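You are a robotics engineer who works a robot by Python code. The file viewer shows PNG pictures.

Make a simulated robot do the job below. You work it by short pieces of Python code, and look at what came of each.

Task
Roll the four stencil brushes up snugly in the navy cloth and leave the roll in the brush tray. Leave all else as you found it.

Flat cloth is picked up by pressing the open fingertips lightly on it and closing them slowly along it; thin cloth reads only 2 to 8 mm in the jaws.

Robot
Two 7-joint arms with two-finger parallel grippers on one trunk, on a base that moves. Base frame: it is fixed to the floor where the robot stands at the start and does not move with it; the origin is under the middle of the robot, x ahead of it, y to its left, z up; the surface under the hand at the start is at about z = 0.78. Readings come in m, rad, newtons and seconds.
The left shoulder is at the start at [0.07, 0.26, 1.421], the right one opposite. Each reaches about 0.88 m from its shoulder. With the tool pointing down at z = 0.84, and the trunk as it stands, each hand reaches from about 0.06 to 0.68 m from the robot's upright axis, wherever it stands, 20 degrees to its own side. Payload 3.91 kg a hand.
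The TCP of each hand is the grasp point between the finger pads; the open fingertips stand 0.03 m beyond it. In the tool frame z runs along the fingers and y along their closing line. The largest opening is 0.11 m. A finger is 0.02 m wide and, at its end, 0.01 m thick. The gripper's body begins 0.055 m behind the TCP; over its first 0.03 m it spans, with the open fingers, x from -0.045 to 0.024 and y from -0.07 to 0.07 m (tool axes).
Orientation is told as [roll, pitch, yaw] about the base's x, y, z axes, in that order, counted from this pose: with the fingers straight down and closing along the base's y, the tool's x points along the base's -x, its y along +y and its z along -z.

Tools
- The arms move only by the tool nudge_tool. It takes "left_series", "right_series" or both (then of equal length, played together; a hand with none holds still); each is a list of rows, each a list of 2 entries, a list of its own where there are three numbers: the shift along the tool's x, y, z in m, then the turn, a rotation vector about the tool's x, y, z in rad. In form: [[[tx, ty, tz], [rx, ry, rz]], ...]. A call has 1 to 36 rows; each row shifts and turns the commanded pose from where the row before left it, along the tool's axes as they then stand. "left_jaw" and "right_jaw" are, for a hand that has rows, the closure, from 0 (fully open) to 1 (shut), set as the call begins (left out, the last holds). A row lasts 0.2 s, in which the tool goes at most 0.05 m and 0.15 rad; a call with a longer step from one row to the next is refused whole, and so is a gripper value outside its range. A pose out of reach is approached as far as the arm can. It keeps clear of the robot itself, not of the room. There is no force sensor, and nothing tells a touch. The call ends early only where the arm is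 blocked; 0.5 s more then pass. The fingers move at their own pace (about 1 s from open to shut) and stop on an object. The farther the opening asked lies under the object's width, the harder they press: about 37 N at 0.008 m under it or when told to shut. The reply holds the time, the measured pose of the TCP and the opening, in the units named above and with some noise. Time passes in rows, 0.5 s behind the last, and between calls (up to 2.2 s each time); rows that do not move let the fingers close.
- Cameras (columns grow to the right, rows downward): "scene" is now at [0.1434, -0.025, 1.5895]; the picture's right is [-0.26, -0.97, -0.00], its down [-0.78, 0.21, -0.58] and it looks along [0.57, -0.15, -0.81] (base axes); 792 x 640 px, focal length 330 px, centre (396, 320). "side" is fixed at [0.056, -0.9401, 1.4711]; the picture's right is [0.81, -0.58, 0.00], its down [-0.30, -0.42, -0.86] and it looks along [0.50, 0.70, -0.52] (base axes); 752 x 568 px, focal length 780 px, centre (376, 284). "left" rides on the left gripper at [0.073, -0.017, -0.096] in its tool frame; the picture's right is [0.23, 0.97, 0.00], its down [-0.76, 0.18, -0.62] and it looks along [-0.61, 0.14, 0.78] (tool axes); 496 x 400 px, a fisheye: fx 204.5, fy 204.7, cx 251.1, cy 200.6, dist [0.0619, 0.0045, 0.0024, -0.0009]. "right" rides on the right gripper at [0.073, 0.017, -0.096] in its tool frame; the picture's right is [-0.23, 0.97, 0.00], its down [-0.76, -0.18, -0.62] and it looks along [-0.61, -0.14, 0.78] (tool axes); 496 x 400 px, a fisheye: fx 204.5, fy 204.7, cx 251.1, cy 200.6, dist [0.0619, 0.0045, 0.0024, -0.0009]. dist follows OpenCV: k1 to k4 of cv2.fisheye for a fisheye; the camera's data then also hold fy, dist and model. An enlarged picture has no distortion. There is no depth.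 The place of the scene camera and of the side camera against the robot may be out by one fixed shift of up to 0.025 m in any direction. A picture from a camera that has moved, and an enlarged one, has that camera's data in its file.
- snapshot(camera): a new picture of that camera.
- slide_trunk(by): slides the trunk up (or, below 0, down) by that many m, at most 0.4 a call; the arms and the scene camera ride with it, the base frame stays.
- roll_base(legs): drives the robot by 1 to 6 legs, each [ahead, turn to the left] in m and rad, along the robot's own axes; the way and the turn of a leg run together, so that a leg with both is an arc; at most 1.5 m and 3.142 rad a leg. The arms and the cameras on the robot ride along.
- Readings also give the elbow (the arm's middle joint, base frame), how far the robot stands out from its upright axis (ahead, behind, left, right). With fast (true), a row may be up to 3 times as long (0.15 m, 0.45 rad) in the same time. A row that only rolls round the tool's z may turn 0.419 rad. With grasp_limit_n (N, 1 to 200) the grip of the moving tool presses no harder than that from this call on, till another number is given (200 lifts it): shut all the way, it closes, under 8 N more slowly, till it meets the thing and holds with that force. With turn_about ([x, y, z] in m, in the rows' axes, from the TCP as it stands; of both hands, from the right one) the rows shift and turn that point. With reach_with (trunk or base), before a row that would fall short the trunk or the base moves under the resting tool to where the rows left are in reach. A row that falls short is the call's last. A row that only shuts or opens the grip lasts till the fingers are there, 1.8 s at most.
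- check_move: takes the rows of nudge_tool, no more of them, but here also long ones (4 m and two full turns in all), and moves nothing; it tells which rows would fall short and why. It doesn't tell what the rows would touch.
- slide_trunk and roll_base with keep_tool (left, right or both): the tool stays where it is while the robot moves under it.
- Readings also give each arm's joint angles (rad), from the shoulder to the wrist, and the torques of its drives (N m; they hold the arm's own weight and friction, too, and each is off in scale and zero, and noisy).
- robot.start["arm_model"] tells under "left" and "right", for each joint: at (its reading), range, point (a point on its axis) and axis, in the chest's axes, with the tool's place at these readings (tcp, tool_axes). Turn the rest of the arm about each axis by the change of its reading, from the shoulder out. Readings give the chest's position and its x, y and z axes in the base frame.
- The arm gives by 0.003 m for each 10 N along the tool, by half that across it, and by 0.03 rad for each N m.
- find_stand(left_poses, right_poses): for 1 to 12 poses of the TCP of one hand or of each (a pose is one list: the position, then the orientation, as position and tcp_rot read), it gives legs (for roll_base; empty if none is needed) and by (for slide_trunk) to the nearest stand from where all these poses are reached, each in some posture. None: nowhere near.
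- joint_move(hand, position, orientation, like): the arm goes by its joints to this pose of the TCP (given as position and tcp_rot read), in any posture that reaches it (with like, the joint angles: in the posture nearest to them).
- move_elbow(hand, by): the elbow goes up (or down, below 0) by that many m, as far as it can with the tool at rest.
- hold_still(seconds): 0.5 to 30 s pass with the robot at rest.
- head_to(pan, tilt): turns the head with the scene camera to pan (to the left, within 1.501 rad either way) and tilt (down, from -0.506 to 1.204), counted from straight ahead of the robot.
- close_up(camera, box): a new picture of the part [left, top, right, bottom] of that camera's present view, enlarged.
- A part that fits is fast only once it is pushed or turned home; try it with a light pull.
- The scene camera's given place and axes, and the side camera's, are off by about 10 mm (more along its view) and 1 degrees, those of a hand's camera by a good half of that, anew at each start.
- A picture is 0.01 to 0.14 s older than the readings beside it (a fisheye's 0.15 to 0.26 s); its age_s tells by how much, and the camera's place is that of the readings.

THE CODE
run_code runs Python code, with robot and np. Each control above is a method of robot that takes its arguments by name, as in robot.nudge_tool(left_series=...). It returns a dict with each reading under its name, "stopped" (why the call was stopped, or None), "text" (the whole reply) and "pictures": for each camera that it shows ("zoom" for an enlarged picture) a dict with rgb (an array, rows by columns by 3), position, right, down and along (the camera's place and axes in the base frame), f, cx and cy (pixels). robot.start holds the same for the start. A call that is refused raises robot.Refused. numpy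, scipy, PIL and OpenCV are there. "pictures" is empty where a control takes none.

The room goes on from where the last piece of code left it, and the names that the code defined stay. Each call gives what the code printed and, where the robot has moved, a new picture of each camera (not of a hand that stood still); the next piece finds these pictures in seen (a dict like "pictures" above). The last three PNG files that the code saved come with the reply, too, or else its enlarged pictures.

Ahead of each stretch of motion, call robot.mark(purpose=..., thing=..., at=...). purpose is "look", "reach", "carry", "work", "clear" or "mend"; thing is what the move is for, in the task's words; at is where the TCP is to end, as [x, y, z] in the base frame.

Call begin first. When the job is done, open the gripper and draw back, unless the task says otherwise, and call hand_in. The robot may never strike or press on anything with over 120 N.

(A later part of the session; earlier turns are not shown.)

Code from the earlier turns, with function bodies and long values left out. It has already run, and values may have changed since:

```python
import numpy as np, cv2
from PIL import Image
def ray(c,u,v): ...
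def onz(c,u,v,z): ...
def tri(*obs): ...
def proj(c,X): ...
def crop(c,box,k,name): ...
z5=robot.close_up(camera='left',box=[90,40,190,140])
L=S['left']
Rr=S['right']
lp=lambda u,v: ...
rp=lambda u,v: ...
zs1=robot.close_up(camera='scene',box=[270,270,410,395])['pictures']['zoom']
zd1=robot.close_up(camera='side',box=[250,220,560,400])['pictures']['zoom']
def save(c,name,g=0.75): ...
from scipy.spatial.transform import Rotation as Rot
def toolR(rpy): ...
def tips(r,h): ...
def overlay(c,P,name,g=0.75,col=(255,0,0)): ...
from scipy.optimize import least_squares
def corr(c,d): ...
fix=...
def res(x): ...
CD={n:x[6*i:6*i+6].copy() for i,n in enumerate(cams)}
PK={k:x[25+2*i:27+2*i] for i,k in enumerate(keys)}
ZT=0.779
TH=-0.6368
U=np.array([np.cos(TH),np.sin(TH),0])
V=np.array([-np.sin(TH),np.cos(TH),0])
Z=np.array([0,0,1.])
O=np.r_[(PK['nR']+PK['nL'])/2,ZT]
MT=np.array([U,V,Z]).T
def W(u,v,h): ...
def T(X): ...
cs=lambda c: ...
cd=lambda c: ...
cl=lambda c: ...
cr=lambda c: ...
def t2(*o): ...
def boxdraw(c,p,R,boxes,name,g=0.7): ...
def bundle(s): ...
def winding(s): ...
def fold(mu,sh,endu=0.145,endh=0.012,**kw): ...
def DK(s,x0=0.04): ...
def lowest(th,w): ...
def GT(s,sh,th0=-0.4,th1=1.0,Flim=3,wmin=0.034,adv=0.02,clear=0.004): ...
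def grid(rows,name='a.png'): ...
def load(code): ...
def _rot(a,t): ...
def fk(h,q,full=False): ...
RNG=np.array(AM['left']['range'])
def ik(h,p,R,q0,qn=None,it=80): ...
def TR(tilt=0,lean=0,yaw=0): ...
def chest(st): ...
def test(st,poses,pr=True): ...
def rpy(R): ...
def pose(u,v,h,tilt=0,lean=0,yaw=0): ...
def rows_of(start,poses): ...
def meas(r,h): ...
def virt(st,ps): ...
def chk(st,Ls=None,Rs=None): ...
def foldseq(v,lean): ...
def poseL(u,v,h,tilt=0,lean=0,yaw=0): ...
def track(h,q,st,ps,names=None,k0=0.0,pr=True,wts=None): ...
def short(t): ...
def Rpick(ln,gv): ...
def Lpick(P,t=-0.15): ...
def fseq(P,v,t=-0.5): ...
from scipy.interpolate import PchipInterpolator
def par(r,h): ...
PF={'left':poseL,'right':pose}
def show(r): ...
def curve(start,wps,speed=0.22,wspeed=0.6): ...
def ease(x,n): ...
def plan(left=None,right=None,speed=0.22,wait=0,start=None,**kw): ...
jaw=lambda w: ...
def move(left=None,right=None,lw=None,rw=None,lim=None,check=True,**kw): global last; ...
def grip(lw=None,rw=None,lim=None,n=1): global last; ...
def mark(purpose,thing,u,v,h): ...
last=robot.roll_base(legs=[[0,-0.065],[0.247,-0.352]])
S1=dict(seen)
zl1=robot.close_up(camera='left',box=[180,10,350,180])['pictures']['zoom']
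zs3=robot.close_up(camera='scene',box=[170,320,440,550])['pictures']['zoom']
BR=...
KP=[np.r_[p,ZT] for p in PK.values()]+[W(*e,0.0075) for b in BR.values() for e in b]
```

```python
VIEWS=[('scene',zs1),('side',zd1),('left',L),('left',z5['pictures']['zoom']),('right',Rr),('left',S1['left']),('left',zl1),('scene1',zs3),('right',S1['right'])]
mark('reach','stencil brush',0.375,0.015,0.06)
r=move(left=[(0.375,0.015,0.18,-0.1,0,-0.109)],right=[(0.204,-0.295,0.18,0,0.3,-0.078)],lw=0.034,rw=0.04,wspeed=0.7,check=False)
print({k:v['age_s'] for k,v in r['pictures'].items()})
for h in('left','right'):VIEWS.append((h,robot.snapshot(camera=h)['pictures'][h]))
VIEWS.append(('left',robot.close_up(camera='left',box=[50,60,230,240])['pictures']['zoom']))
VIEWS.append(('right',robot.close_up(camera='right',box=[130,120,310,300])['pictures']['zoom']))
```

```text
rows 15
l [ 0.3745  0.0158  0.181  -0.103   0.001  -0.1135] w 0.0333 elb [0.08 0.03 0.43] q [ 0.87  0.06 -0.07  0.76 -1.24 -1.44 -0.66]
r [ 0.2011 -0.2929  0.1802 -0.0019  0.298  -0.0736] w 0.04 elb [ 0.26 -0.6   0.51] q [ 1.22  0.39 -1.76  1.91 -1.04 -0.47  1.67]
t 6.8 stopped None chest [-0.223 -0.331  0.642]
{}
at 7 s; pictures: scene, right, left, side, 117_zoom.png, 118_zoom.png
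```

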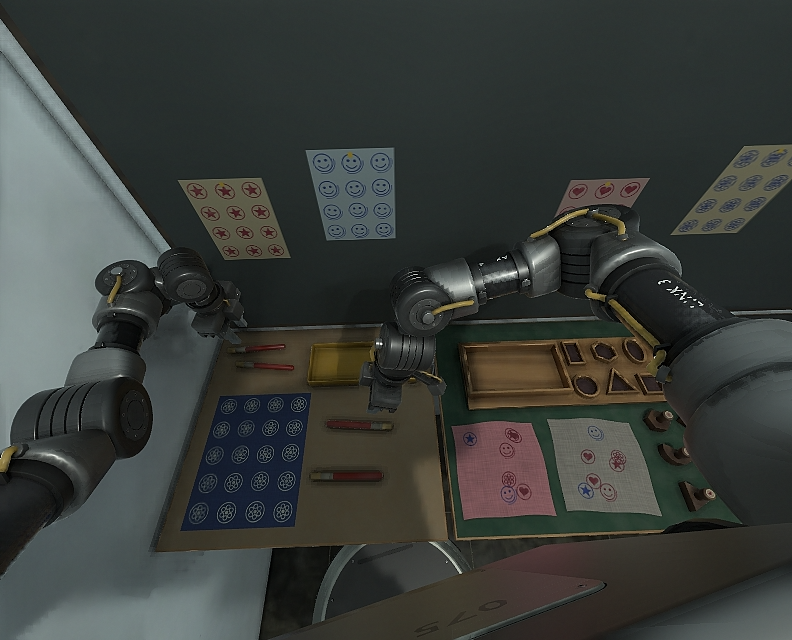

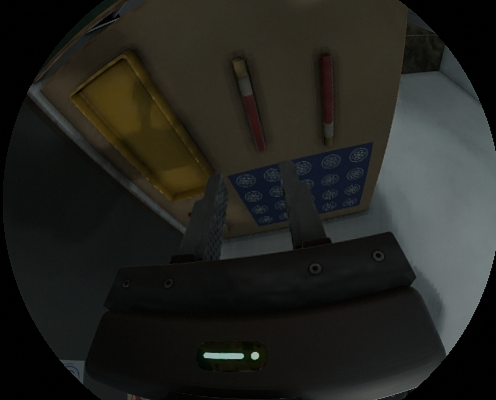

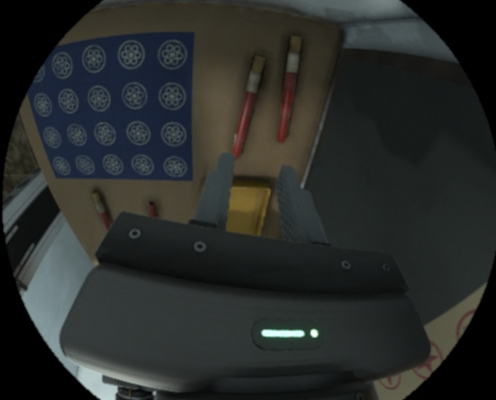

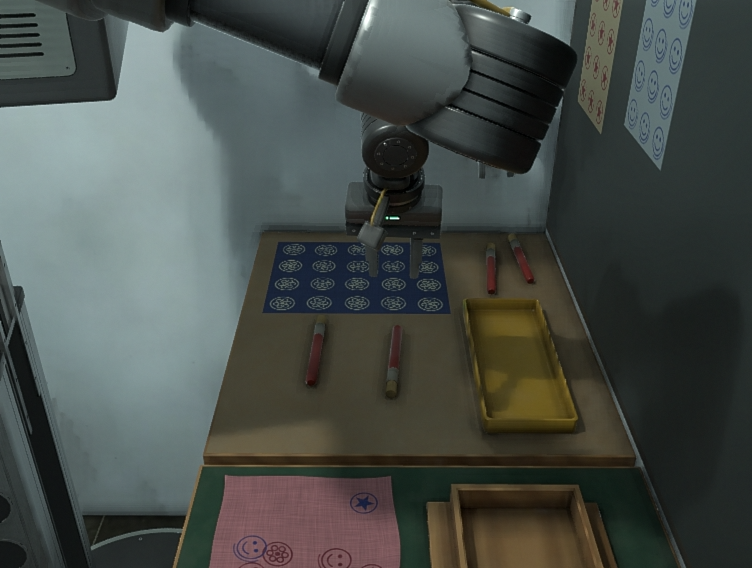

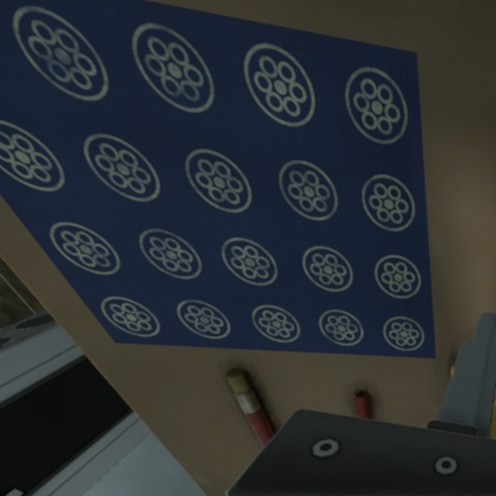

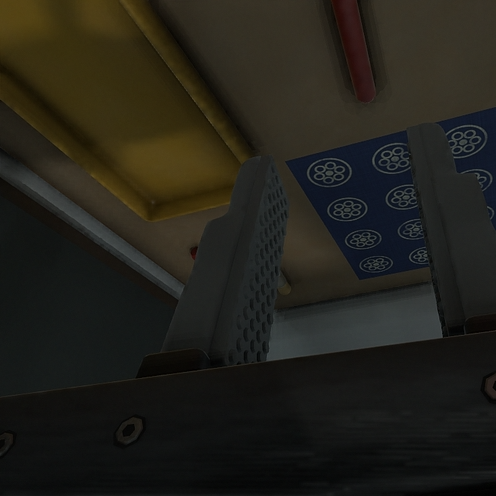

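```python
def chest_now(r=None):
    r=r or last;return np.array(r['chest position']),np.array(r['chest axes']).T
def armpts(h,q=None):
    c,Rc=chest_now();q=last[h+'_joint angles'] if q is None else q;p,R,P,Ax=fk(h,q,True)
    return [T(c+Rc@x) for x in P],T(c+Rc@p),[MT.T@Rc@a for a in Ax]
P,p,Ax=armpts('left');print(np.array(P),p,Ax[4],T(last['left_position']))
def manifold(h,q0,steps=40,ds=0.06):
    q0=np.array(q0);p,R=fk(h,q0);out=[q0]
    for sg in(1,-1):
        q=q0.copy();prev=None;lst=[]
        for i in range(steps):
            pc,Rc,P,Ax=fk(h,q,True);J=np.vstack([np.cross(Ax,pc-P).T,0.3*Ax.T]);n=np.linalg.svd(J)[2][-1]
            if prev is None:n*=sg*np.sign(n[4])
            elif n@prev<0:n=-n
            prev=n;q=q+ds*n
            for _ in range(3):
                pc,Rc,P,Ax=fk(h,q,True);J=np.vstack([np.cross(Ax,pc-P).T,0.3*Ax.T]);q=q+np.linalg.pinv(J)@np.r_[p-pc,0.3*Rot.from_matrix(R@Rc.T).as_rotvec()]
            if (q<RNG[:,0]).any() or (q>RNG[:,1]).any():break
            lst.append(q.copy())
        out=out+lst if sg>0 else lst[::-1]+out
    return out
for q in manifold('left',last['left_joint angles'],50)[::4]:
    P,p,Ax=armpts('left',q);print(np.round(q,2),'elb',np.round(P[3],3),'w5',np.round(P[4],3))
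```

```text
[[-0.1978 -0.1322  0.6425]
 [-0.2141 -0.0616  0.6424]
 [-0.1311 -0.0354  0.5696]
 [ 0.0827  0.0283  0.4234]
 [ 0.3097  0.0829  0.4055]
 [ 0.3507  0.0172  0.4001]
 [ 0.3564  0.0166  0.3454]] [0.3705 0.015  0.2112] [-0.0337 -0.1025  0.9942] [0.3714 0.0161 0.2108]
[ 1.44  0.21 -2.08  0.92 -0.96  0.17  0.48] elb [0.136 0.071 0.58 ] w5 [0.336 0.008 0.476]
[ 1.39  0.22 -1.93  0.87 -1.06  0.07  0.37] elb [0.132 0.074 0.566] w5 [0.34  0.013 0.477]
[ 1.34  0.23 -1.76  0.82 -1.14 -0.03  0.28] elb [0.128 0.075 0.552] w5 [0.343 0.02  0.477]
[ 1.29  0.23 -1.6   0.78 -1.21 -0.14  0.18] elb [0.125 0.075 0.539] w5 [0.346 0.029 0.477]
[ 1.25  0.23 -1.43  0.74 -1.26 -0.27  0.1 ] elb [0.121 0.073 0.527] w5 [0.347 0.038 0.475]
[ 1.2   0.22 -1.27  0.7  -1.31 -0.4   0.01] elb [0.118 0.071 0.515] w5 [0.347 0.048 0.471]
[ 1.16  0.21 -1.1   0.67 -1.34 -0.53 -0.07] elb [0.115 0.069 0.504] w5 [0.345 0.057 0.466]
[ 1.11  0.2  -0.93  0.65 -1.36 -0.68 -0.15] elb [0.111 0.066 0.493] w5 [0.343 0.066 0.46 ]
[ 1.07  0.18 -0.76  0.64 -1.37 -0.82 -0.23] elb [0.107 0.062 0.482] w5 [0.339 0.074 0.451]
[ 1.03  0.16 -0.59  0.64 -1.37 -0.96 -0.31] elb [0.103 0.058 0.47 ] w5 [0.334 0.08  0.442]
[ 0.99  0.14 -0.43  0.66 -1.36 -1.11 -0.39] elb [0.098 0.052 0.458] w5 [0.328 0.084 0.432]
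[ 0.94  0.11 -0.27  0.68 -1.33 -1.25 -0.49] elb [0.092 0.044 0.445] w5 [0.321 0.086 0.421]
[ 0.9   0.08 -0.13  0.73 -1.28 -1.38 -0.6 ] elb [0.086 0.034 0.431] w5 [0.314 0.085 0.41 ]
[ 0.85  0.04 -0.02  0.79 -1.2  -1.49 -0.73] elb [0.079 0.022 0.416] w5 [0.305 0.08  0.401]
[ 0.81  0.01  0.06  0.86 -1.08 -1.57 -0.88] elb [0.072 0.01  0.403] w5 [0.297 0.073 0.394]
[ 0.77 -0.02  0.09  0.93 -0.93 -1.62 -1.04] elb [ 0.064 -0.001  0.392] w5 [0.289 0.064 0.39 ]
[ 0.74 -0.04  0.1   0.99 -0.77 -1.64 -1.2 ] elb [ 0.058 -0.01   0.383] w5 [0.283 0.053 0.387]
[ 0.71 -0.05  0.08  1.04 -0.59 -1.66 -1.35] elb [ 0.052 -0.017  0.376] w5 [0.279 0.042 0.385]
[ 0.69 -0.06  0.05  1.07 -0.41 -1.67 -1.5 ] elb [ 0.048 -0.022  0.371] w5 [0.276 0.031 0.384]
[ 0.68 -0.06  0.01  1.09 -0.23 -1.67 -1.65] elb [ 0.046 -0.026  0.368] w5 [0.275 0.02  0.384]
[ 0.67 -0.07 -0.03  1.1  -0.05 -1.68 -1.8 ] elb [ 0.045 -0.029  0.367] w5 [0.275 0.008 0.384]
[ 0.67 -0.07 -0.07  1.1   0.14 -1.68 -1.95] elb [ 0.046 -0.032  0.367] w5 [ 0.277 -0.003  0.384]
[ 0.68 -0.08 -0.11  1.08  0.32 -1.67 -2.09] elb [ 0.048 -0.035  0.37 ] w5 [ 0.281 -0.014  0.385]
[ 0.7  -0.09 -0.14  1.06  0.51 -1.67 -2.24] elb [ 0.053 -0.038  0.374] w5 [ 0.286 -0.024  0.386]
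[ 0.72 -0.1  -0.17  1.02  0.68 -1.65 -2.4 ] elb [ 0.059 -0.042  0.38 ] w5 [ 0.293 -0.033  0.388]
[ 0.75 -0.12 -0.17  0.96  0.85 -1.63 -2.55] elb [ 0.067 -0.047  0.388] w5 [ 0.301 -0.042  0.391]
at 7 s; pictures: none, as the robot has not moved
```

```python
last=robot.move_elbow(hand='left',by=-0.054);show(last)
last=robot.slide_trunk(by=-0.125);show(last)
for h in('left','right'):VIEWS.append((h,robot.snapshot(camera=h)['pictures'][h]))
VIEWS.append(('left',robot.close_up(camera='left',box=[20,70,200,250])['pictures']['zoom']))
```

```text
l [ 0.3742  0.0152  0.1819 -0.103  -0.004  -0.109 ] w 0.0333 elb [ 0.05 -0.02  0.38] q [ 0.71 -0.05  0.08  1.03 -0.61 -1.66 -1.34]
r [ 0.2026 -0.2944  0.1803 -0.0019  0.299  -0.0756] w 0.04 elb [ 0.26 -0.61  0.51] q [ 1.22  0.39 -1.76  1.91 -1.04 -0.47  1.68]
t 8.1 stopped None chest [-0.223 -0.331  0.64 ]
l [ 0.3733  0.0145  0.0579 -0.103   0.001  -0.1115] w 0.0333 elb [ 0.05 -0.02  0.25] q [ 0.7  -0.05  0.07  1.05 -0.55 -1.67 -1.39]
r [ 0.2025 -0.2945  0.0566 -0.0019  0.299  -0.0756] w 0.04 elb [ 0.26 -0.61  0.39] q [ 1.23  0.39 -1.77  1.92 -1.04 -0.46  1.68]
t 10.3 stopped None chest [-0.222 -0.332  0.518]
at 10 s; pictures: scene, right, left, side, 124_zoom.png
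```

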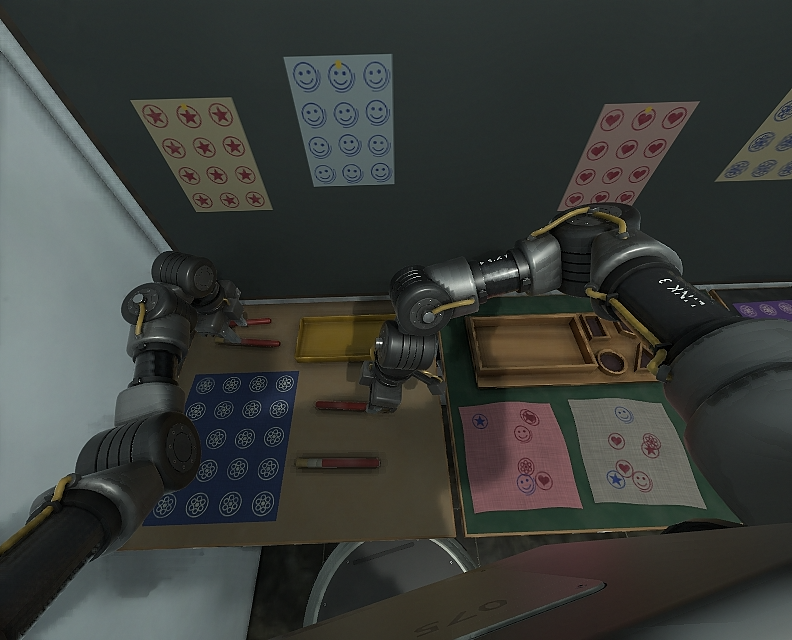

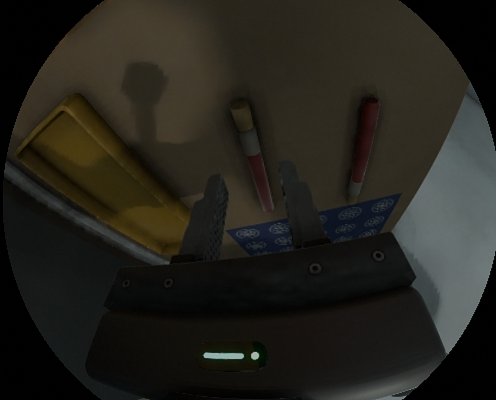

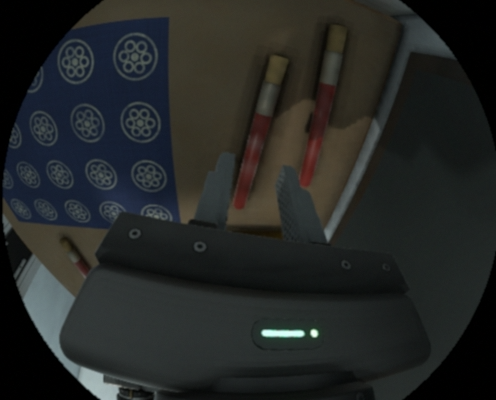

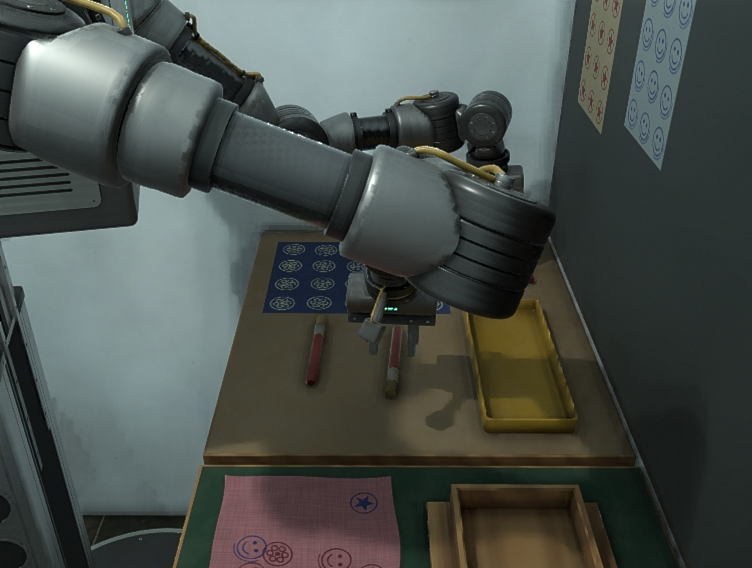

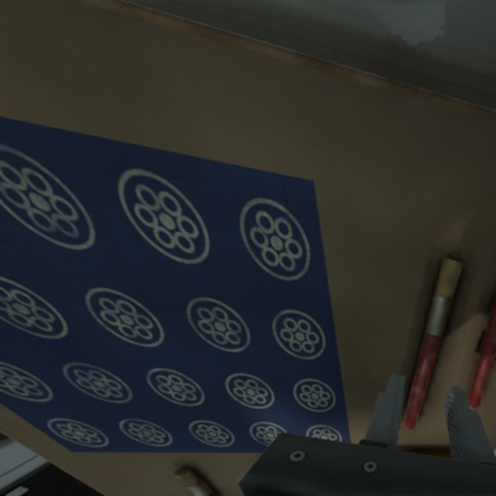

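```python
def projN(c,X):
    d=np.asarray(X)-np.array(c['position']);q=np.stack([d@c['right'],d@c['down'],d@c['along']],-1)
    if c.get('model')=='fisheye':
        rr=np.hypot(q[...,0],q[...,1])+1e-12;th=np.arctan2(rr,q[...,2]);k=c['dist'];td=th*(1+k[0]*th**2+k[1]*th**4+k[2]*th**6+k[3]*th**8)
        return np.stack([c['cx']+c['f']*td*q[...,0]/rr,c['cy']+c['fy']*td*q[...,1]/rr],-1)
    z=np.where(q[...,2]>1e-3,q[...,2],1e-3)
    return np.stack([c['cx']+c['f']*q[...,0]/z,c['cy']+c['f']*q[...,1]/z],-1)
def rect(c,u0,u1,v0,v1,h=0,px=0.0005):
    "top view: up=+u, left=+v"
    uu,vv=np.meshgrid(np.arange(u1,u0-1e-9,-px),np.arange(v1,v0-1e-9,-px),indexing='ij')
    X=O+uu[...,None]*U+vv[...,None]*V+h*Z;m=projN(c,X).astype(np.float32)
    return cv2.remap(c['rgb'],m[...,0],m[...,1],cv2.INTER_CUBIC)
yy,xx=np.mgrid[-52:53,-52:53]*0.0005;rad=np.hypot(xx,yy)
CD['scene1']=CD['scene'].copy()
pa=rect(cs(zs1),T(np.r_[PK[(2,1)],ZT])[0]-0.026,T(np.r_[PK[(2,1)],ZT])[0]+0.026,T(np.r_[PK[(2,1)],ZT])[1]-0.026,T(np.r_[PK[(2,1)],ZT])[1]+0.026)[...,0].astype(np.float32)
prof=np.array([pa[(rad>=a)&(rad<a+0.0005)].mean() for a in np.arange(0,0.026,0.0005)])
TM=np.interp(rad,np.arange(0,0.026,0.0005)+0.00025,prof).astype(np.float32)
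def flowers(c,guess,search=0.011,h=0,thr=0.5):
    out={}
    for k,(u,v) in guess.items():
        m=0.026+search;im=rect(c,u-m,u+m,v-m,v+m,h)[...,0].astype(np.float32)
        r=cv2.matchTemplate(im,TM,cv2.TM_CCOEFF_NORMED);i,j=np.unravel_index(r.argmax(),r.shape)
        if r[i,j]<thr or min(i,j)<1 or i>r.shape[0]-2 or j>r.shape[1]-2:continue
        di=(r[i-1,j]-r[i+1,j])/(2*(r[i-1,j]-2*r[i,j]+r[i+1,j]));dj=(r[i,j-1]-r[i,j+1])/(2*(r[i,j-1]-2*r[i,j]+r[i,j+1]))
        out[k]=(u+search-(i+di)*0.0005,v+search-(j+dj)*0.0005,r[i,j])
    return out
FL={k:T(np.r_[p,ZT])[:2] for k,p in PK.items() if isinstance(k,tuple)}
def BA(VIEWS):
    ob=[]
    for vi,(n,c) in enumerate(VIEWS):
        cc=corr(c,CD[n]);f=flowers(cc,FL)
        ob.append({k:proj(cc,W(a[0],a[1],0)) for k,a in f.items()})
    print([len(o) for o in ob])
    names=['scene','side','left','right','scene1'];ks=list(FL)
    x0=np.concatenate([CD[n] for n in names]+[[0]]+[FL[k] for k in ks]+[np.zeros(6*len(VIEWS))])
    def res(x):
        D={n:x[6*i:6*i+6] for i,n in enumerate(names)};h=x[30];P={k:W(*x[31+2*i:33+2*i],h) for i,k in enumerate(ks)};E=x[71:].reshape(-1,6);r=[]
        for (n,c),o,e in zip(VIEWS,ob,E):
            if o:r.append(((projN(corr(c,D[n]+e),np.array([P[k] for k in o]))-np.array(list(o.values())))/0.4).ravel())
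            r.append(e/np.r_[[0.0005]*3,[0.0015]*3])
        for n,c,X,uv,s in fix:r.append((projN(corr(c,D[n]),X)-uv)/s)
        for n in names:
            sp,sr=(0.018,0.015) if n[0]=='s' else (0.005,0.009);r.append(D[n]/np.r_[[sp]*3,[sr]*3])
        return np.concatenate(r)
    sol=least_squares(res,x0,x_scale=0.01,loss='soft_l1',f_scale=2);x=sol.x;cov=np.linalg.inv(sol.jac.T@sol.jac)
    print('h',x[30],np.sqrt(cov[30,30]),'rms',np.sqrt((sol.fun**2).mean()))
    print(np.round(x[71:].reshape(-1,6)*1e3,1))
    return {n:x[6*i:6*i+6].copy() for i,n in enumerate(names)},x[30],{k:x[31+2*i:33+2*i] for i,k in enumerate(ks)}
CD2,h0,FL2=BA(VIEWS);print(CD2);print(np.mean([FL2[k]-FL[k] for k in FL],0),{k:FL2[k]-FL[k] for k in[(0,0),(0,3),(4,0),(4,3)]})
```

```text
[20, 16, 13, 6, 10, 11, 9, 17, 2, 19, 13, 19, 9, 14, 10, 16]
h -9.35292469031961e-06 0.0008519822476339582 rms 0.4413456899466023
[[ 0.  -0.  -0.   0.  -0.2  0.1]
 [ 0.1  0.1 -0.  -0.7  0.9 -0.3]
 [ 0.1  0.5 -0.  -1.7 -0.1 -0.5]
 [-0.1  0.2 -0.1 -0.9 -1.1  0.2]
 [ 0.2  0.2 -0.1 -1.1  1.8 -0.2]
 [ 0.3 -0.  -0.4  0.7  0.7  0.8]
 [-0.  -0.2 -0.6  1.4 -0.4  0.9]
 [ 0.  -0.   0.   0.  -0.1  0. ]
 [ 0.1  0.1 -0.1 -0.1  0.6  0.5]
 [-0.   0.2  0.1  0.3  1.9 -3.1]
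 [-0.5 -0.1  0.1  0.2 -2.5  0.2]
 [-0.6 -0.2  0.2  1.5  2.7 -4.3]
 [-0.6 -0.5 -0.1  1.8 -4.4  0.2]
 [ 0.1 -0.2  0.1 -0.4 -0.8  1.8]
 [ 0.5  0.1  0.  -0.5  2.2 -1. ]
 [ 0.2 -0.3  0.4 -0.6 -2.4  2.3]]
{'scene': array([ 0.0225, -0.0123,  0.0014,  0.0015, -0.0098,  0.0056]), 'side': array([ 0.0189,  0.0091, -0.0092, -0.0014,  0.0175,  0.0028]), 'left': array([-0.0026,  0.0026, -0.0062,  0.0066,  0.0034, -0.003 ]), 'right': array([-0.0007, -0.0042, -0.008 , -0.0021, -0.009 , -0.0033]), 'scene1': array([ 0.0175, -0.0169,  0.003 ,  0.0026, -0.0089,  0.0049])}
[0.001  0.0007] {(0, 0): array([0.0005, 0.0001]), (0, 3): array([0.0004, 0.0007]), (4, 0): array([0.0013, 0.0005]), (4, 3): array([0.0012, 0.0009])}
at 10 s; pictures: none, as the robot has not moved
```

```python
CD=CD2;FL=FL2
cs=lambda c:corr(c,CD['scene1'])
def top(c,u0,u1,v0,v1,h=0,px=0.0005,g=0.55,step=0.02):
    a=rect(c,u0,u1,v0,v1,h,px);a=np.clip(255*(a/255.)**g,0,255).astype(np.uint8).copy()
    for u in np.arange(np.ceil(u0/step-1e-6)*step,u1+1e-6,step):
        y=int(round((u1-u)/px));cv2.putText(a,'%.0f'%(u*1e3),(0,y+4),0,0.35,(255,255,0),1)
        for v in np.arange(np.ceil(v0/step-1e-6)*step,v1+1e-6,step):cv2.circle(a,(int(round((v1-v)/px)),y),1,(0,255,0),-1)
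    for v in np.arange(np.ceil(v0/step-1e-6)*step,v1+1e-6,step):cv2.putText(a,'%.0f'%(v*1e3),(int(round((v1-v)/px))-10,10),0,0.35,(255,255,0),1)
    return a
def redfit(c,u0,u1,v0,v1,h=0.0075):
    px=0.00025;a=rect(c,u0,u1,v0,v1,h,px).astype(float);m=(a[...,0]>1.55*a[...,1]+2)
    n,lab,stt,cen=cv2.connectedComponentsWithStats(m.astype(np.uint8));i=1+stt[1:,4].argmax();ii,jj=np.nonzero(lab==i)
    cols=np.unique(jj);cols=cols[(cols>cols.min()+40)&(cols<cols.max()-40)]
    mid=np.array([(ii[jj==j].min()+ii[jj==j].max())/2 for j in cols]);wd=np.array([np.ptp(ii[jj==j]) for j in cols])
    k=np.polyfit(v1-cols*px,u1-mid*px,1);return dict(slope=round(k[0],4),u0=round(k[1],4),vmin=round(v1-jj.max()*px,4),vmax=round(v1-jj.min()*px,4),w=round(np.median(wd)*px,4))
cL=cl(seen['left']);cR=cr(seen['right'])
for c in(cL,cl(VIEWS[9][1]),cs(zs3),cd(zd1)):
    print('b3',redfit(c,0.355,0.41,-0.09,0.11),'\nb4',redfit(c,0.415,0.465,-0.05,0.14))
for c in(cR,cr(VIEWS[10][1]),cs(zs3),cd(zd1)):
    print('b2',redfit(c,0.18,0.24,-0.34,-0.15),'\nb1',redfit(c,0.07,0.12,-0.32,-0.13))
Image.fromarray(np.hstack([top(cL,0.26,0.54,-0.12,0.18,0.0075),top(cR,0.02,0.30,-0.38,-0.08,0.0075)])).save('a.png')
print('board corner',t2((cl(VIEWS[9][1]),341,48),(cL,410,53)))
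```

```text
b3 {'slope': np.float64(0.1149), 'u0': np.float64(0.3809), 'vmin': np.float64(-0.0675), 'vmax': np.float64(0.0148), 'w': np.float64(0.0125)} 
b4 {'slope': np.float64(-0.0551), 'u0': np.float64(0.4436), 'vmin': np.float64(-0.031), 'vmax': np.float64(0.081), 'w': np.float64(0.0145)}
b3 {'slope': np.float64(0.1129), 'u0': np.float64(0.381), 'vmin': np.float64(-0.065), 'vmax': np.float64(0.0438), 'w': np.float64(0.0138)} 
b4 {'slope': np.float64(-0.0434), 'u0': np.float64(0.4426), 'vmin': np.float64(-0.03), 'vmax': np.float64(0.079), 'w': np.float64(0.0148)}
b3 {'slope': np.float64(0.1141), 'u0': np.float64(0.3807), 'vmin': np.float64(-0.065), 'vmax': np.float64(0.0492), 'w': np.float64(0.0162)} 
b4 {'slope': np.float64(-0.0338), 'u0': np.float64(0.442), 'vmin': np.float64(-0.0298), 'vmax': np.float64(0.0853), 'w': np.float64(0.0152)}
b3 {'slope': np.float64(0.1134), 'u0': np.float64(0.3793), 'vmin': np.float64(-0.071), 'vmax': np.float64(0.0595), 'w': np.float64(0.0135)} 
b4 {'slope': np.float64(-0.052), 'u0': np.float64(0.4419), 'vmin': np.float64(-0.035), 'vmax': np.float64(0.0955), 'w': np.float64(0.015)}
b2 {'slope': np.float64(0.0953), 'u0': np.float64(0.2326), 'vmin': np.float64(-0.2735), 'vmax': np.float64(-0.1928), 'w': np.float64(0.0105)} 
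b1 {'slope': np.float64(0.0372), 'u0': np.float64(0.1023), 'vmin': np.float64(-0.3083), 'vmax': np.float64(-0.1862), 'w': np.float64(0.0168)}
b2 {'slope': np.float64(0.0769), 'u0': np.float64(0.2273), 'vmin': np.float64(-0.2732), 'vmax': np.float64(-0.1652), 'w': np.float64(0.0118)} 
b1 {'slope': np.float64(0.0243), 'u0': np.float64(0.099), 'vmin': np.float64(-0.3065), 'vmax': np.float64(-0.1905), 'w': np.float64(0.014)}
b2 {'slope': np.float64(0.0797), 'u0': np.float64(0.229), 'vmin': np.float64(-0.2792), 'vmax': np.float64(-0.1682), 'w': np.float64(0.0145)} 
b1 {'slope': np.float64(0.0363), 'u0': np.float64(0.1025), 'vmin': np.float64(-0.3062), 'vmax': np.float64(-0.1945), 'w': np.float64(0.0142)}
b2 {'slope': np.float64(0.0719), 'u0': np.float64(0.2255), 'vmin': np.float64(-0.2708), 'vmax': np.float64(-0.1615), 'w': np.float64(0.011)} 
b1 {'slope': np.float64(0.0309), 'u0': np.float64(0.0994), 'vmin': np.float64(-0.311), 'vmax': np.float64(-0.1848), 'w': np.float64(0.014)}
board corner [0.4885 0.1276 0.0413 0.0006]
at 10 s; pictures: a.png
```

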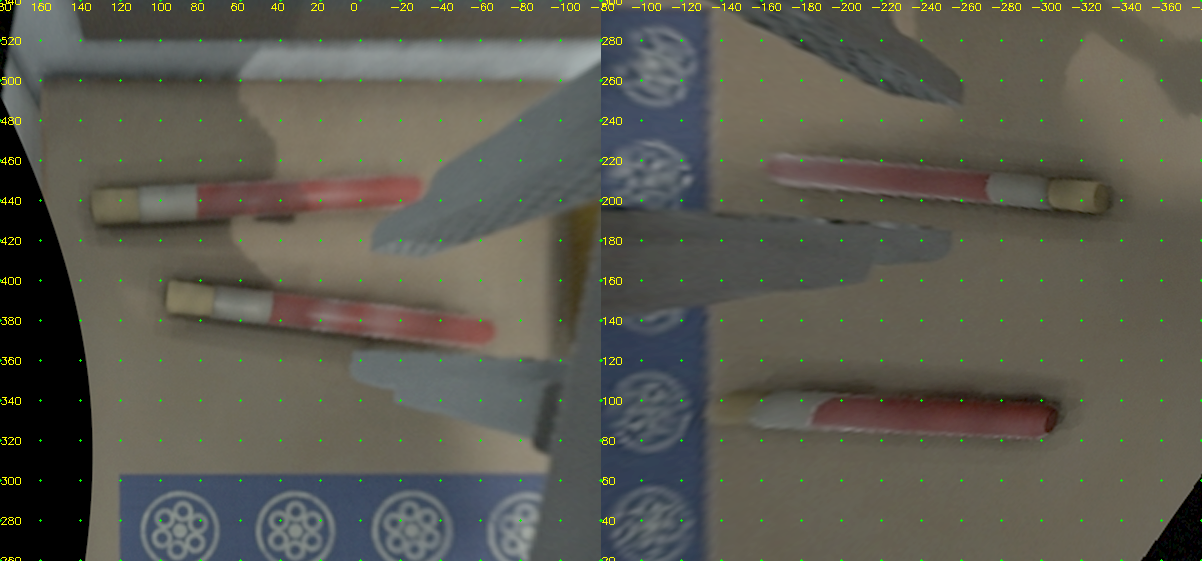

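```python
a=np.array([robot.snapshot(camera='left')['pictures']['left']['position'] for i in range(4)]);print(a.std(0),robot.snapshot(camera='left').keys())
mark('reach','stencil brush',0.3827,0.0155,0.0035)
move(left=[(0.3822,0.0155,0.025,-0.07,0,-0.113),(0.3825,0.0155,0.0037,-0.06,0,-0.113,0.06)],right=[(0.2052,-0.292,0.025,0,0.3,-0.08),(0.2052,-0.290,0.005,0,0.3,-0.08,0.06)],speed=0.12,check=False)
grip(lw=0,rw=0,lim=20)
```

```text
[0. 0. 0.] dict_keys(['stopped', 'text', 'taken', 'pictures'])
rows 5
l [ 0.3829  0.0159  0.0035 -0.063  -0.002  -0.1103] w 0.034 elb [ 0.07 -0.01  0.27] q [ 0.78 -0.01 -0.06  0.73 -0.46 -1.44 -1.4 ]
r [ 0.2057 -0.2901  0.0041 -0.0019  0.299  -0.0756] w 0.04 elb [ 0.24 -0.6   0.35] q [ 1.13  0.37 -1.79  1.77 -0.93 -0.49  1.52]
t 11.6 stopped None chest [-0.222 -0.332  0.518]
l [ 0.3839  0.0145  0.0019 -0.055  -0.001  -0.1083] w 0.0147 elb [ 0.07 -0.    0.27] q [ 0.79 -0.01 -0.07  0.71 -0.45 -1.44 -1.4 ]
r [ 0.2061 -0.2904  0.0041 -0.0019  0.301  -0.0866] w 0.0149 elb [ 0.24 -0.6   0.35] q [ 1.12  0.37 -1.79  1.77 -0.93 -0.49  1.52]
t 13.3 stopped None chest [-0.222 -0.331  0.518]
at 13 s; pictures: scene, right, left, side
```

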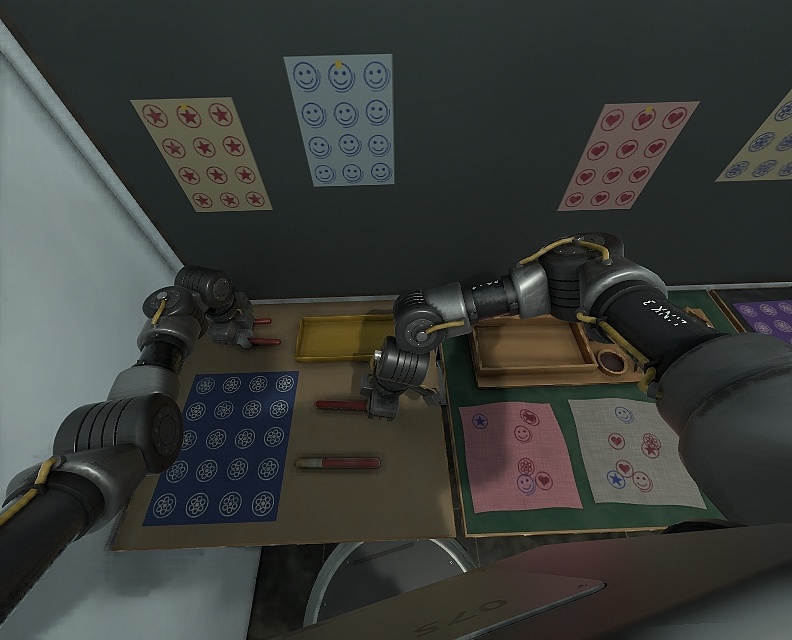

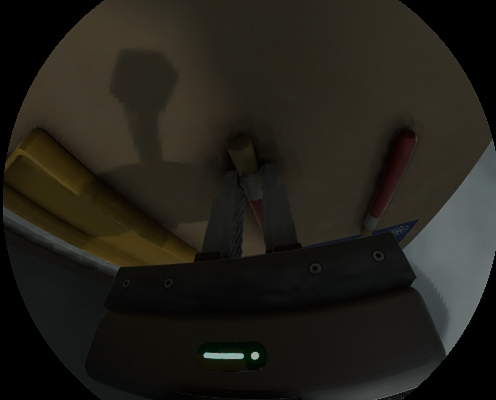

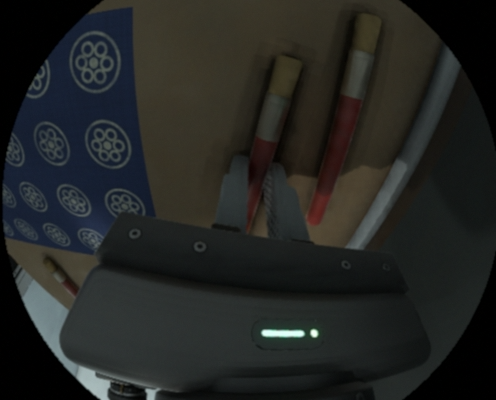

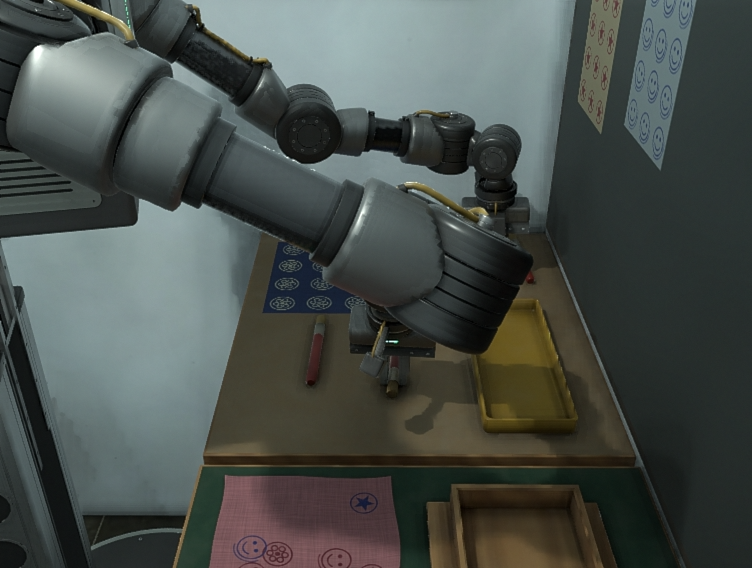

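```python
est={'left':np.array([0.3831,0.0153,0.003,-0.059,-0.001,-0.110]),'right':np.array([0.2057,-0.2902,0.0044,-0.001,0.3,-0.081])}
def upd(K=0.3):
    for h in est: est[h]=est[h]+K*(par(last,h)-est[h])
def move(left=None,right=None,lw=None,rw=None,lim=None,check=True,K=0.3,**kw):
    global last
    s=plan(left,right,start=est,**kw);n=len(next(iter(s.values())))
    assert n<=36,n
    if check:
        t=robot.check_move(**s)['text']
        if not t.startswith('every'):raise RuntimeError(t)
    if lw is not None:s['left_jaw']=jaw(lw)
    if rw is not None:s['right_jaw']=jaw(rw)
    if lim is not None:s['grasp_limit_n']=lim
    last=robot.nudge_tool(**s);print('rows',n);show(last)
    for h,w in(('left',left),('right',right)):
        if w is not None:e=list(w[-1])[:6];est[h]=np.array(e+[0]*(6-len(e)),float)
    upd(1 if last['stopped'] else K);return last
_grip=grip
def grip(K=0.25,**kw):
    r=_grip(**kw);upd(K);return r
mark('carry','stencil brush',0.2005,0.008,0.0055)
move(left=[(0.375,0.015,0.022,-0.08,0,-0.1),(0.29,0.011,0.035,-0.12,0,-0.04),(0.206,0.008,0.022,-0.11,0,0),(0.2005,0.008,0.0055,-0.1,0,0,0.05)],speed=0.18)
zl=robot.close_up(camera='left',box=[170,40,360,230])['pictures']['zoom']
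```

```text
rows 9
l [ 0.201   0.0091  0.0035 -0.101  -0.005  -0.0039] w 0.0147 elb [-0.09 -0.09  0.16] q [ 0.22 -0.17  0.28  1.7  -0.68 -1.84 -1.4 ]
r [ 0.2059 -0.2905  0.004  -0.0019  0.301  -0.0846] w 0.0149 elb [ 0.24 -0.6   0.35] q [ 1.12  0.37 -1.79  1.77 -0.93 -0.49  1.52]
t 15.5 stopped None chest [-0.222 -0.332  0.518]
at 15 s; pictures: scene, left, side, 136_zoom.png
```

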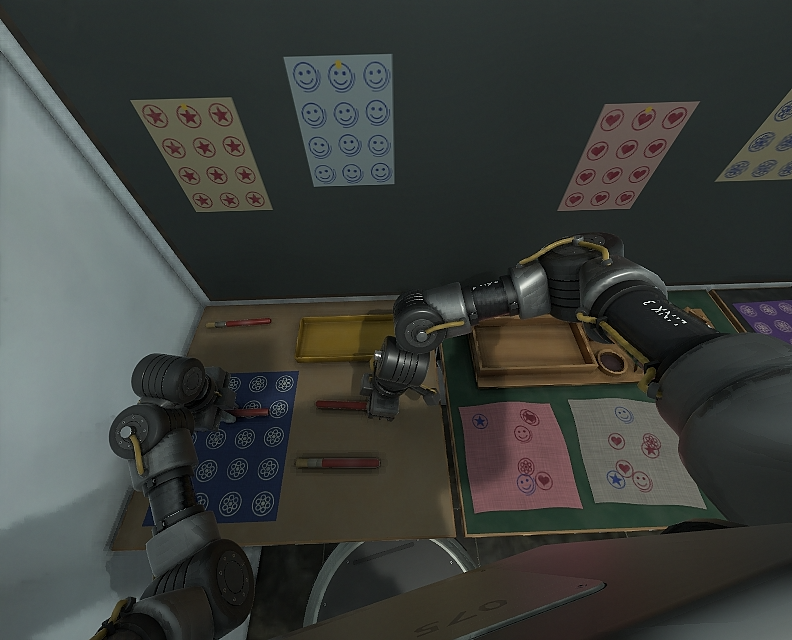

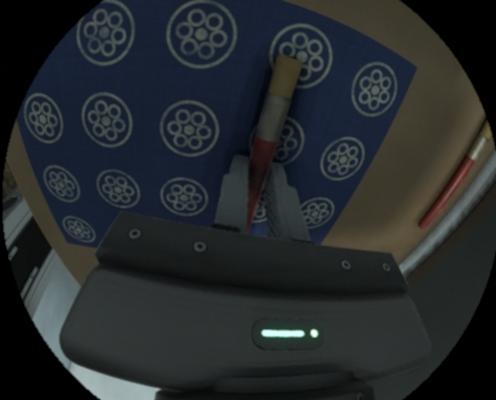

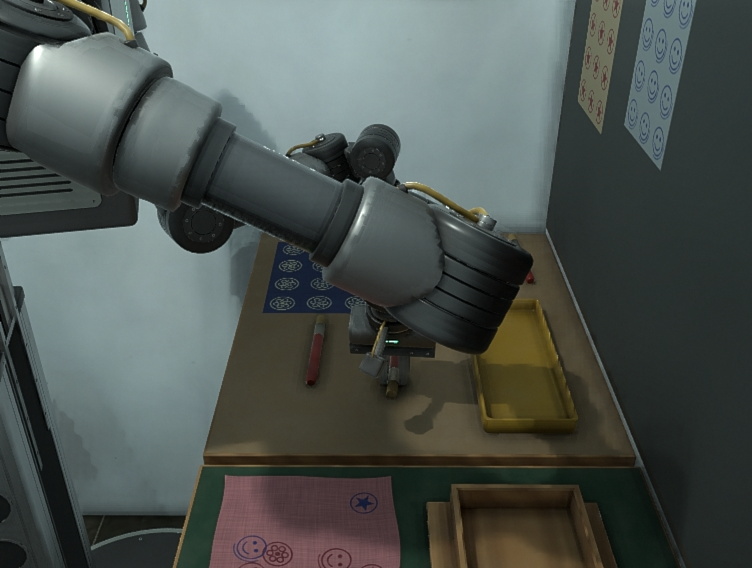

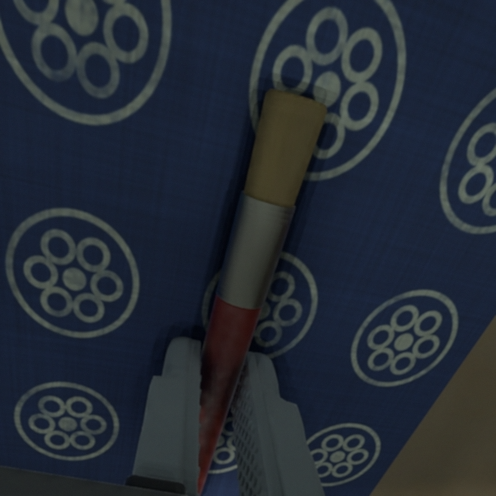

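```python
mark('reach','stencil brush',0.42,0.0,0.03)
move(left=[(0.201,0.008,0.022,-0.1,0,0,0.07),(0.24,0.007,0.036,-0.1,0,0.01),(0.415,0.0,0.033,-0.08,0,0.05)],lw=0.026,wait=2,speed=0.22)
sn=robot.close_up(camera='scene',box=[130,290,330,530])['pictures']['zoom']
cL=cl(robot.snapshot(camera='left')['pictures']['left'])
for c in(cL,cs(sn)):print(redfit(c,0.15,0.25,-0.1,0.1,0.009),redfit(c,0.415,0.465,-0.05,0.14))
Image.fromarray(np.hstack([top(cL,0.14,0.5,-0.13,0.15,0.009,0.0006),top(cs(sn),0.14,0.5,-0.13,0.15,0.009,0.0006)])).save('a.png')
```

```text
rows 10
l [ 0.4158  0.0036  0.0325 -0.079   0.      0.0506] w 0.0261 elb [ 0.1  -0.01  0.3 ] q [ 0.88 -0.05 -0.1   0.62 -0.34 -1.42 -1.31]
r [ 0.206  -0.2903  0.004  -0.0019  0.301  -0.0846] w 0.0149 elb [ 0.24 -0.6   0.35] q [ 1.12  0.37 -1.79  1.77 -0.93 -0.49  1.52]
t 18.2 stopped None chest [-0.224 -0.331  0.517]
{'slope': np.float64(-0.0101), 'u0': np.float64(0.2013), 'vmin': np.float64(-0.072), 'vmax': np.float64(0.0338), 'w': np.float64(0.0158)} {'slope': np.float64(0.0308), 'u0': np.float64(0.441), 'vmin': np.float64(-0.0298), 'vmax': np.float64(0.0833), 'w': np.float64(0.0145)}
{'slope': np.float64(-0.0027), 'u0': np.float64(0.1978), 'vmin': np.float64(-0.0718), 'vmax': np.float64(0.0433), 'w': np.float64(0.0142)} {'slope': np.float64(-0.0729), 'u0': np.float64(0.4433), 'vmin': np.float64(-0.0295), 'vmax': np.float64(0.0265), 'w': np.float64(0.0182)}
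at 18 s; pictures: scene, left, side, a.png
```

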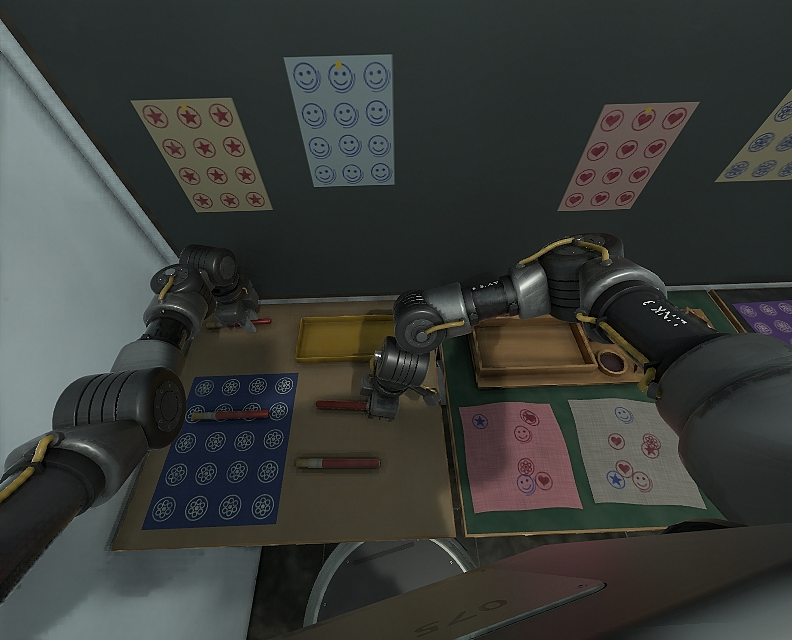

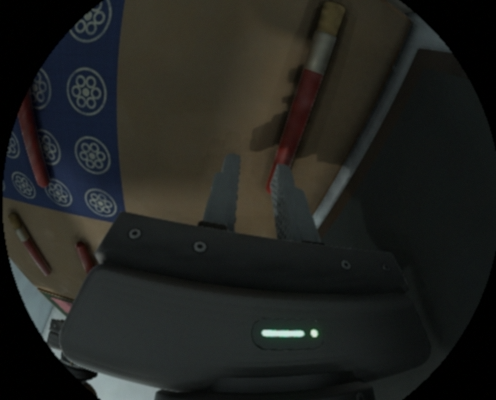

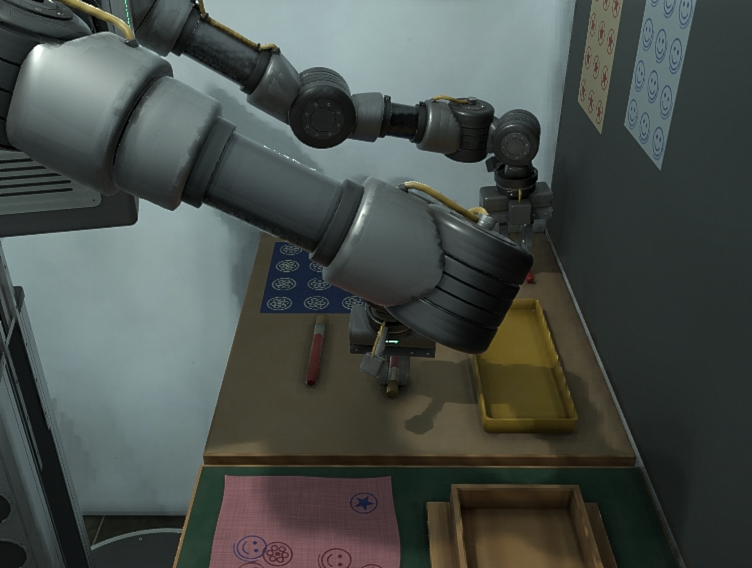

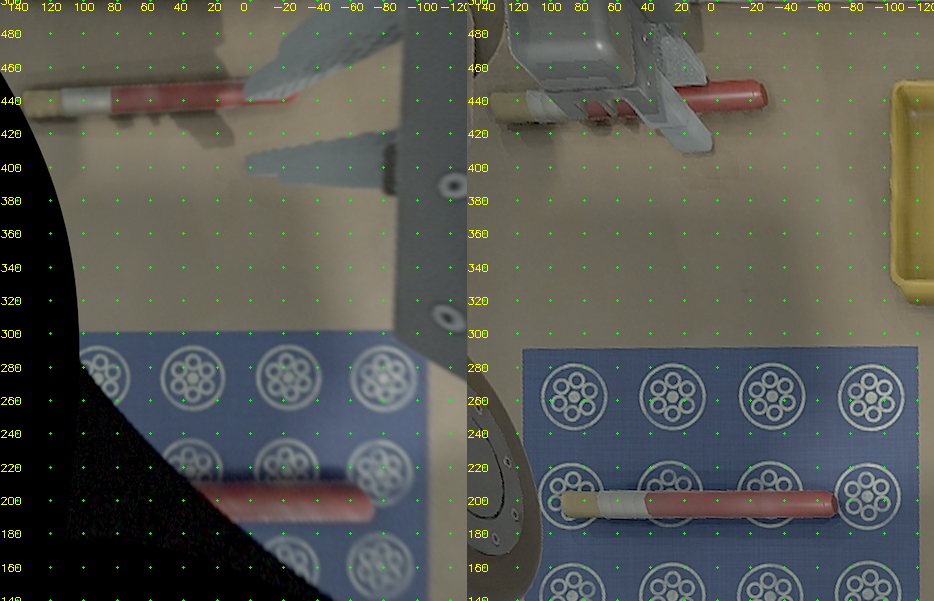

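```python
def stand():
    c,Rc=chest_now();t=T(c);return (t[0],t[1],np.arctan2(Rc[1,0],Rc[0,0])-TH,c[2])
print(stand())
wp=[(0.4315,-0.022,0.02,-0.08,0,0.055),(0.432,-0.0225,0.004,-0.075,0,0.055,0.06)]
track('left',last['left_joint angles'],stand(),[poseL(*w[:6]) for w in wp]+[poseL(0.40,-0.03,0.03,-0.1),poseL(0.19,-0.083,0.03,-0.1),poseL(0.184,-0.083,0.006,-0.1)])
def dry(left=None,right=None):
    kw={h+'_series':rows_of(PF[h](*est[h]),[PF[h](*list(x)[:6]) for x in w]) for h,w in(('left',left),('right',right)) if w}
    return robot.check_move(**kw)['text']
print(dry(left=wp+[(0.40,-0.03,0.03,-0.1),(0.19,-0.083,0.03,-0.12),(0.184,-0.083,0.006,-0.1)]))
```

```text
(np.float64(-0.2237278046064879), np.float64(-0.33054463770471604), np.float64(0.22724682436417476), np.float64(1.296))
1 err 0.000 [ 1.02 -0.11 -0.15  0.3  -0.21 -1.24 -1.37] elbow [ 0.12 -0.03  0.35] w5 [ 0.34 -0.01  0.26]
2 err 0.005 [ 1.09 -0.15 -0.08  0.09 -0.   -1.1  -1.57] elbow [ 0.14 -0.04  0.37] w5 [ 0.34 -0.03  0.25]
3 err 0.000 [ 1.11  0.01 -0.74  0.33 -1.1  -0.84 -0.38] elbow [0.13 0.   0.37] w5 [0.35 0.02 0.3 ]
4 err 0.000 [ 1.06  0.41 -1.48  1.73 -1.46 -0.57  1.03] elbow [0.06 0.13 0.34] w5 [ 0.2  -0.06  0.32]
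5 err 0.000 [ 1.01  0.41 -1.5   1.69 -1.4  -0.61  0.97] elbow [0.06 0.13 0.33] w5 [ 0.19 -0.06  0.29]
left hand would fall short: row 2 (row 2: the arm is stretched; short by 0.008 m and 0.0 rad; another posture of the arm reaches the last pose; with reach_with the robot looks for a place from which the rows are in reach)
at 18 s; pictures: scene, side
```

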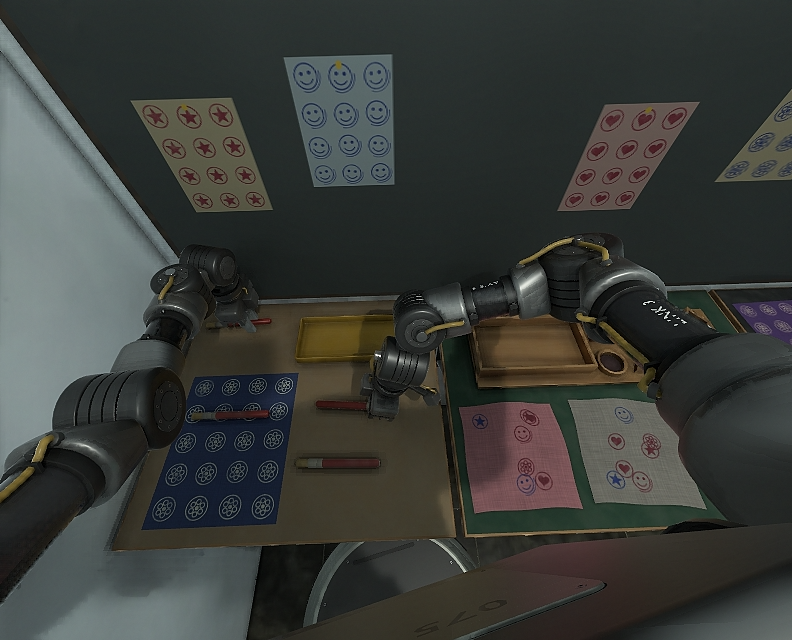

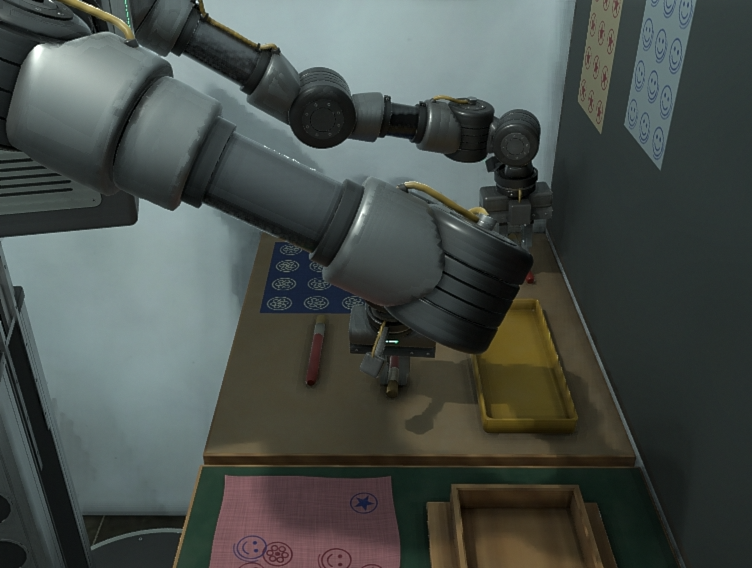

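```python
mark('reach','stencil brush',0.432,-0.0225,0.0045)
move(left=[(0.432,-0.0225,0.046,-0.09,0,0.055)],right=[(0.2057,-0.288,0.062,0,0.3,-0.06)],lw=0.052,speed=0.1)
cL=cl(robot.snapshot(camera='left')['pictures']['left'])
print(est)
Image.fromarray(top(cL,0.36,0.52,-0.1,0.15,0.0075,0.0004)).save('a.png')
```

```text
rows 4
l [ 0.4325 -0.0218  0.0457 -0.086  -0.001   0.0507] w 0.0516 elb [ 0.11 -0.02  0.32] q [ 0.94 -0.09 -0.13  0.55 -0.3  -1.4  -1.3 ]
r [ 0.2046 -0.2871  0.0611 -0.001   0.302  -0.0573] w 0.0149 elb [ 0.26 -0.6   0.39] q [ 1.24  0.37 -1.76  1.9  -1.05 -0.44  1.66]
t 19.4 stopped None chest [-0.223 -0.33   0.518]
{'left': array([ 0.4322, -0.0223,  0.0459, -0.0888, -0.0003,  0.0537]), 'right': array([ 0.2054, -0.2877,  0.0617, -0.0003,  0.3006, -0.0592])}
at 19 s; pictures: scene, right, left, side, a.png
```

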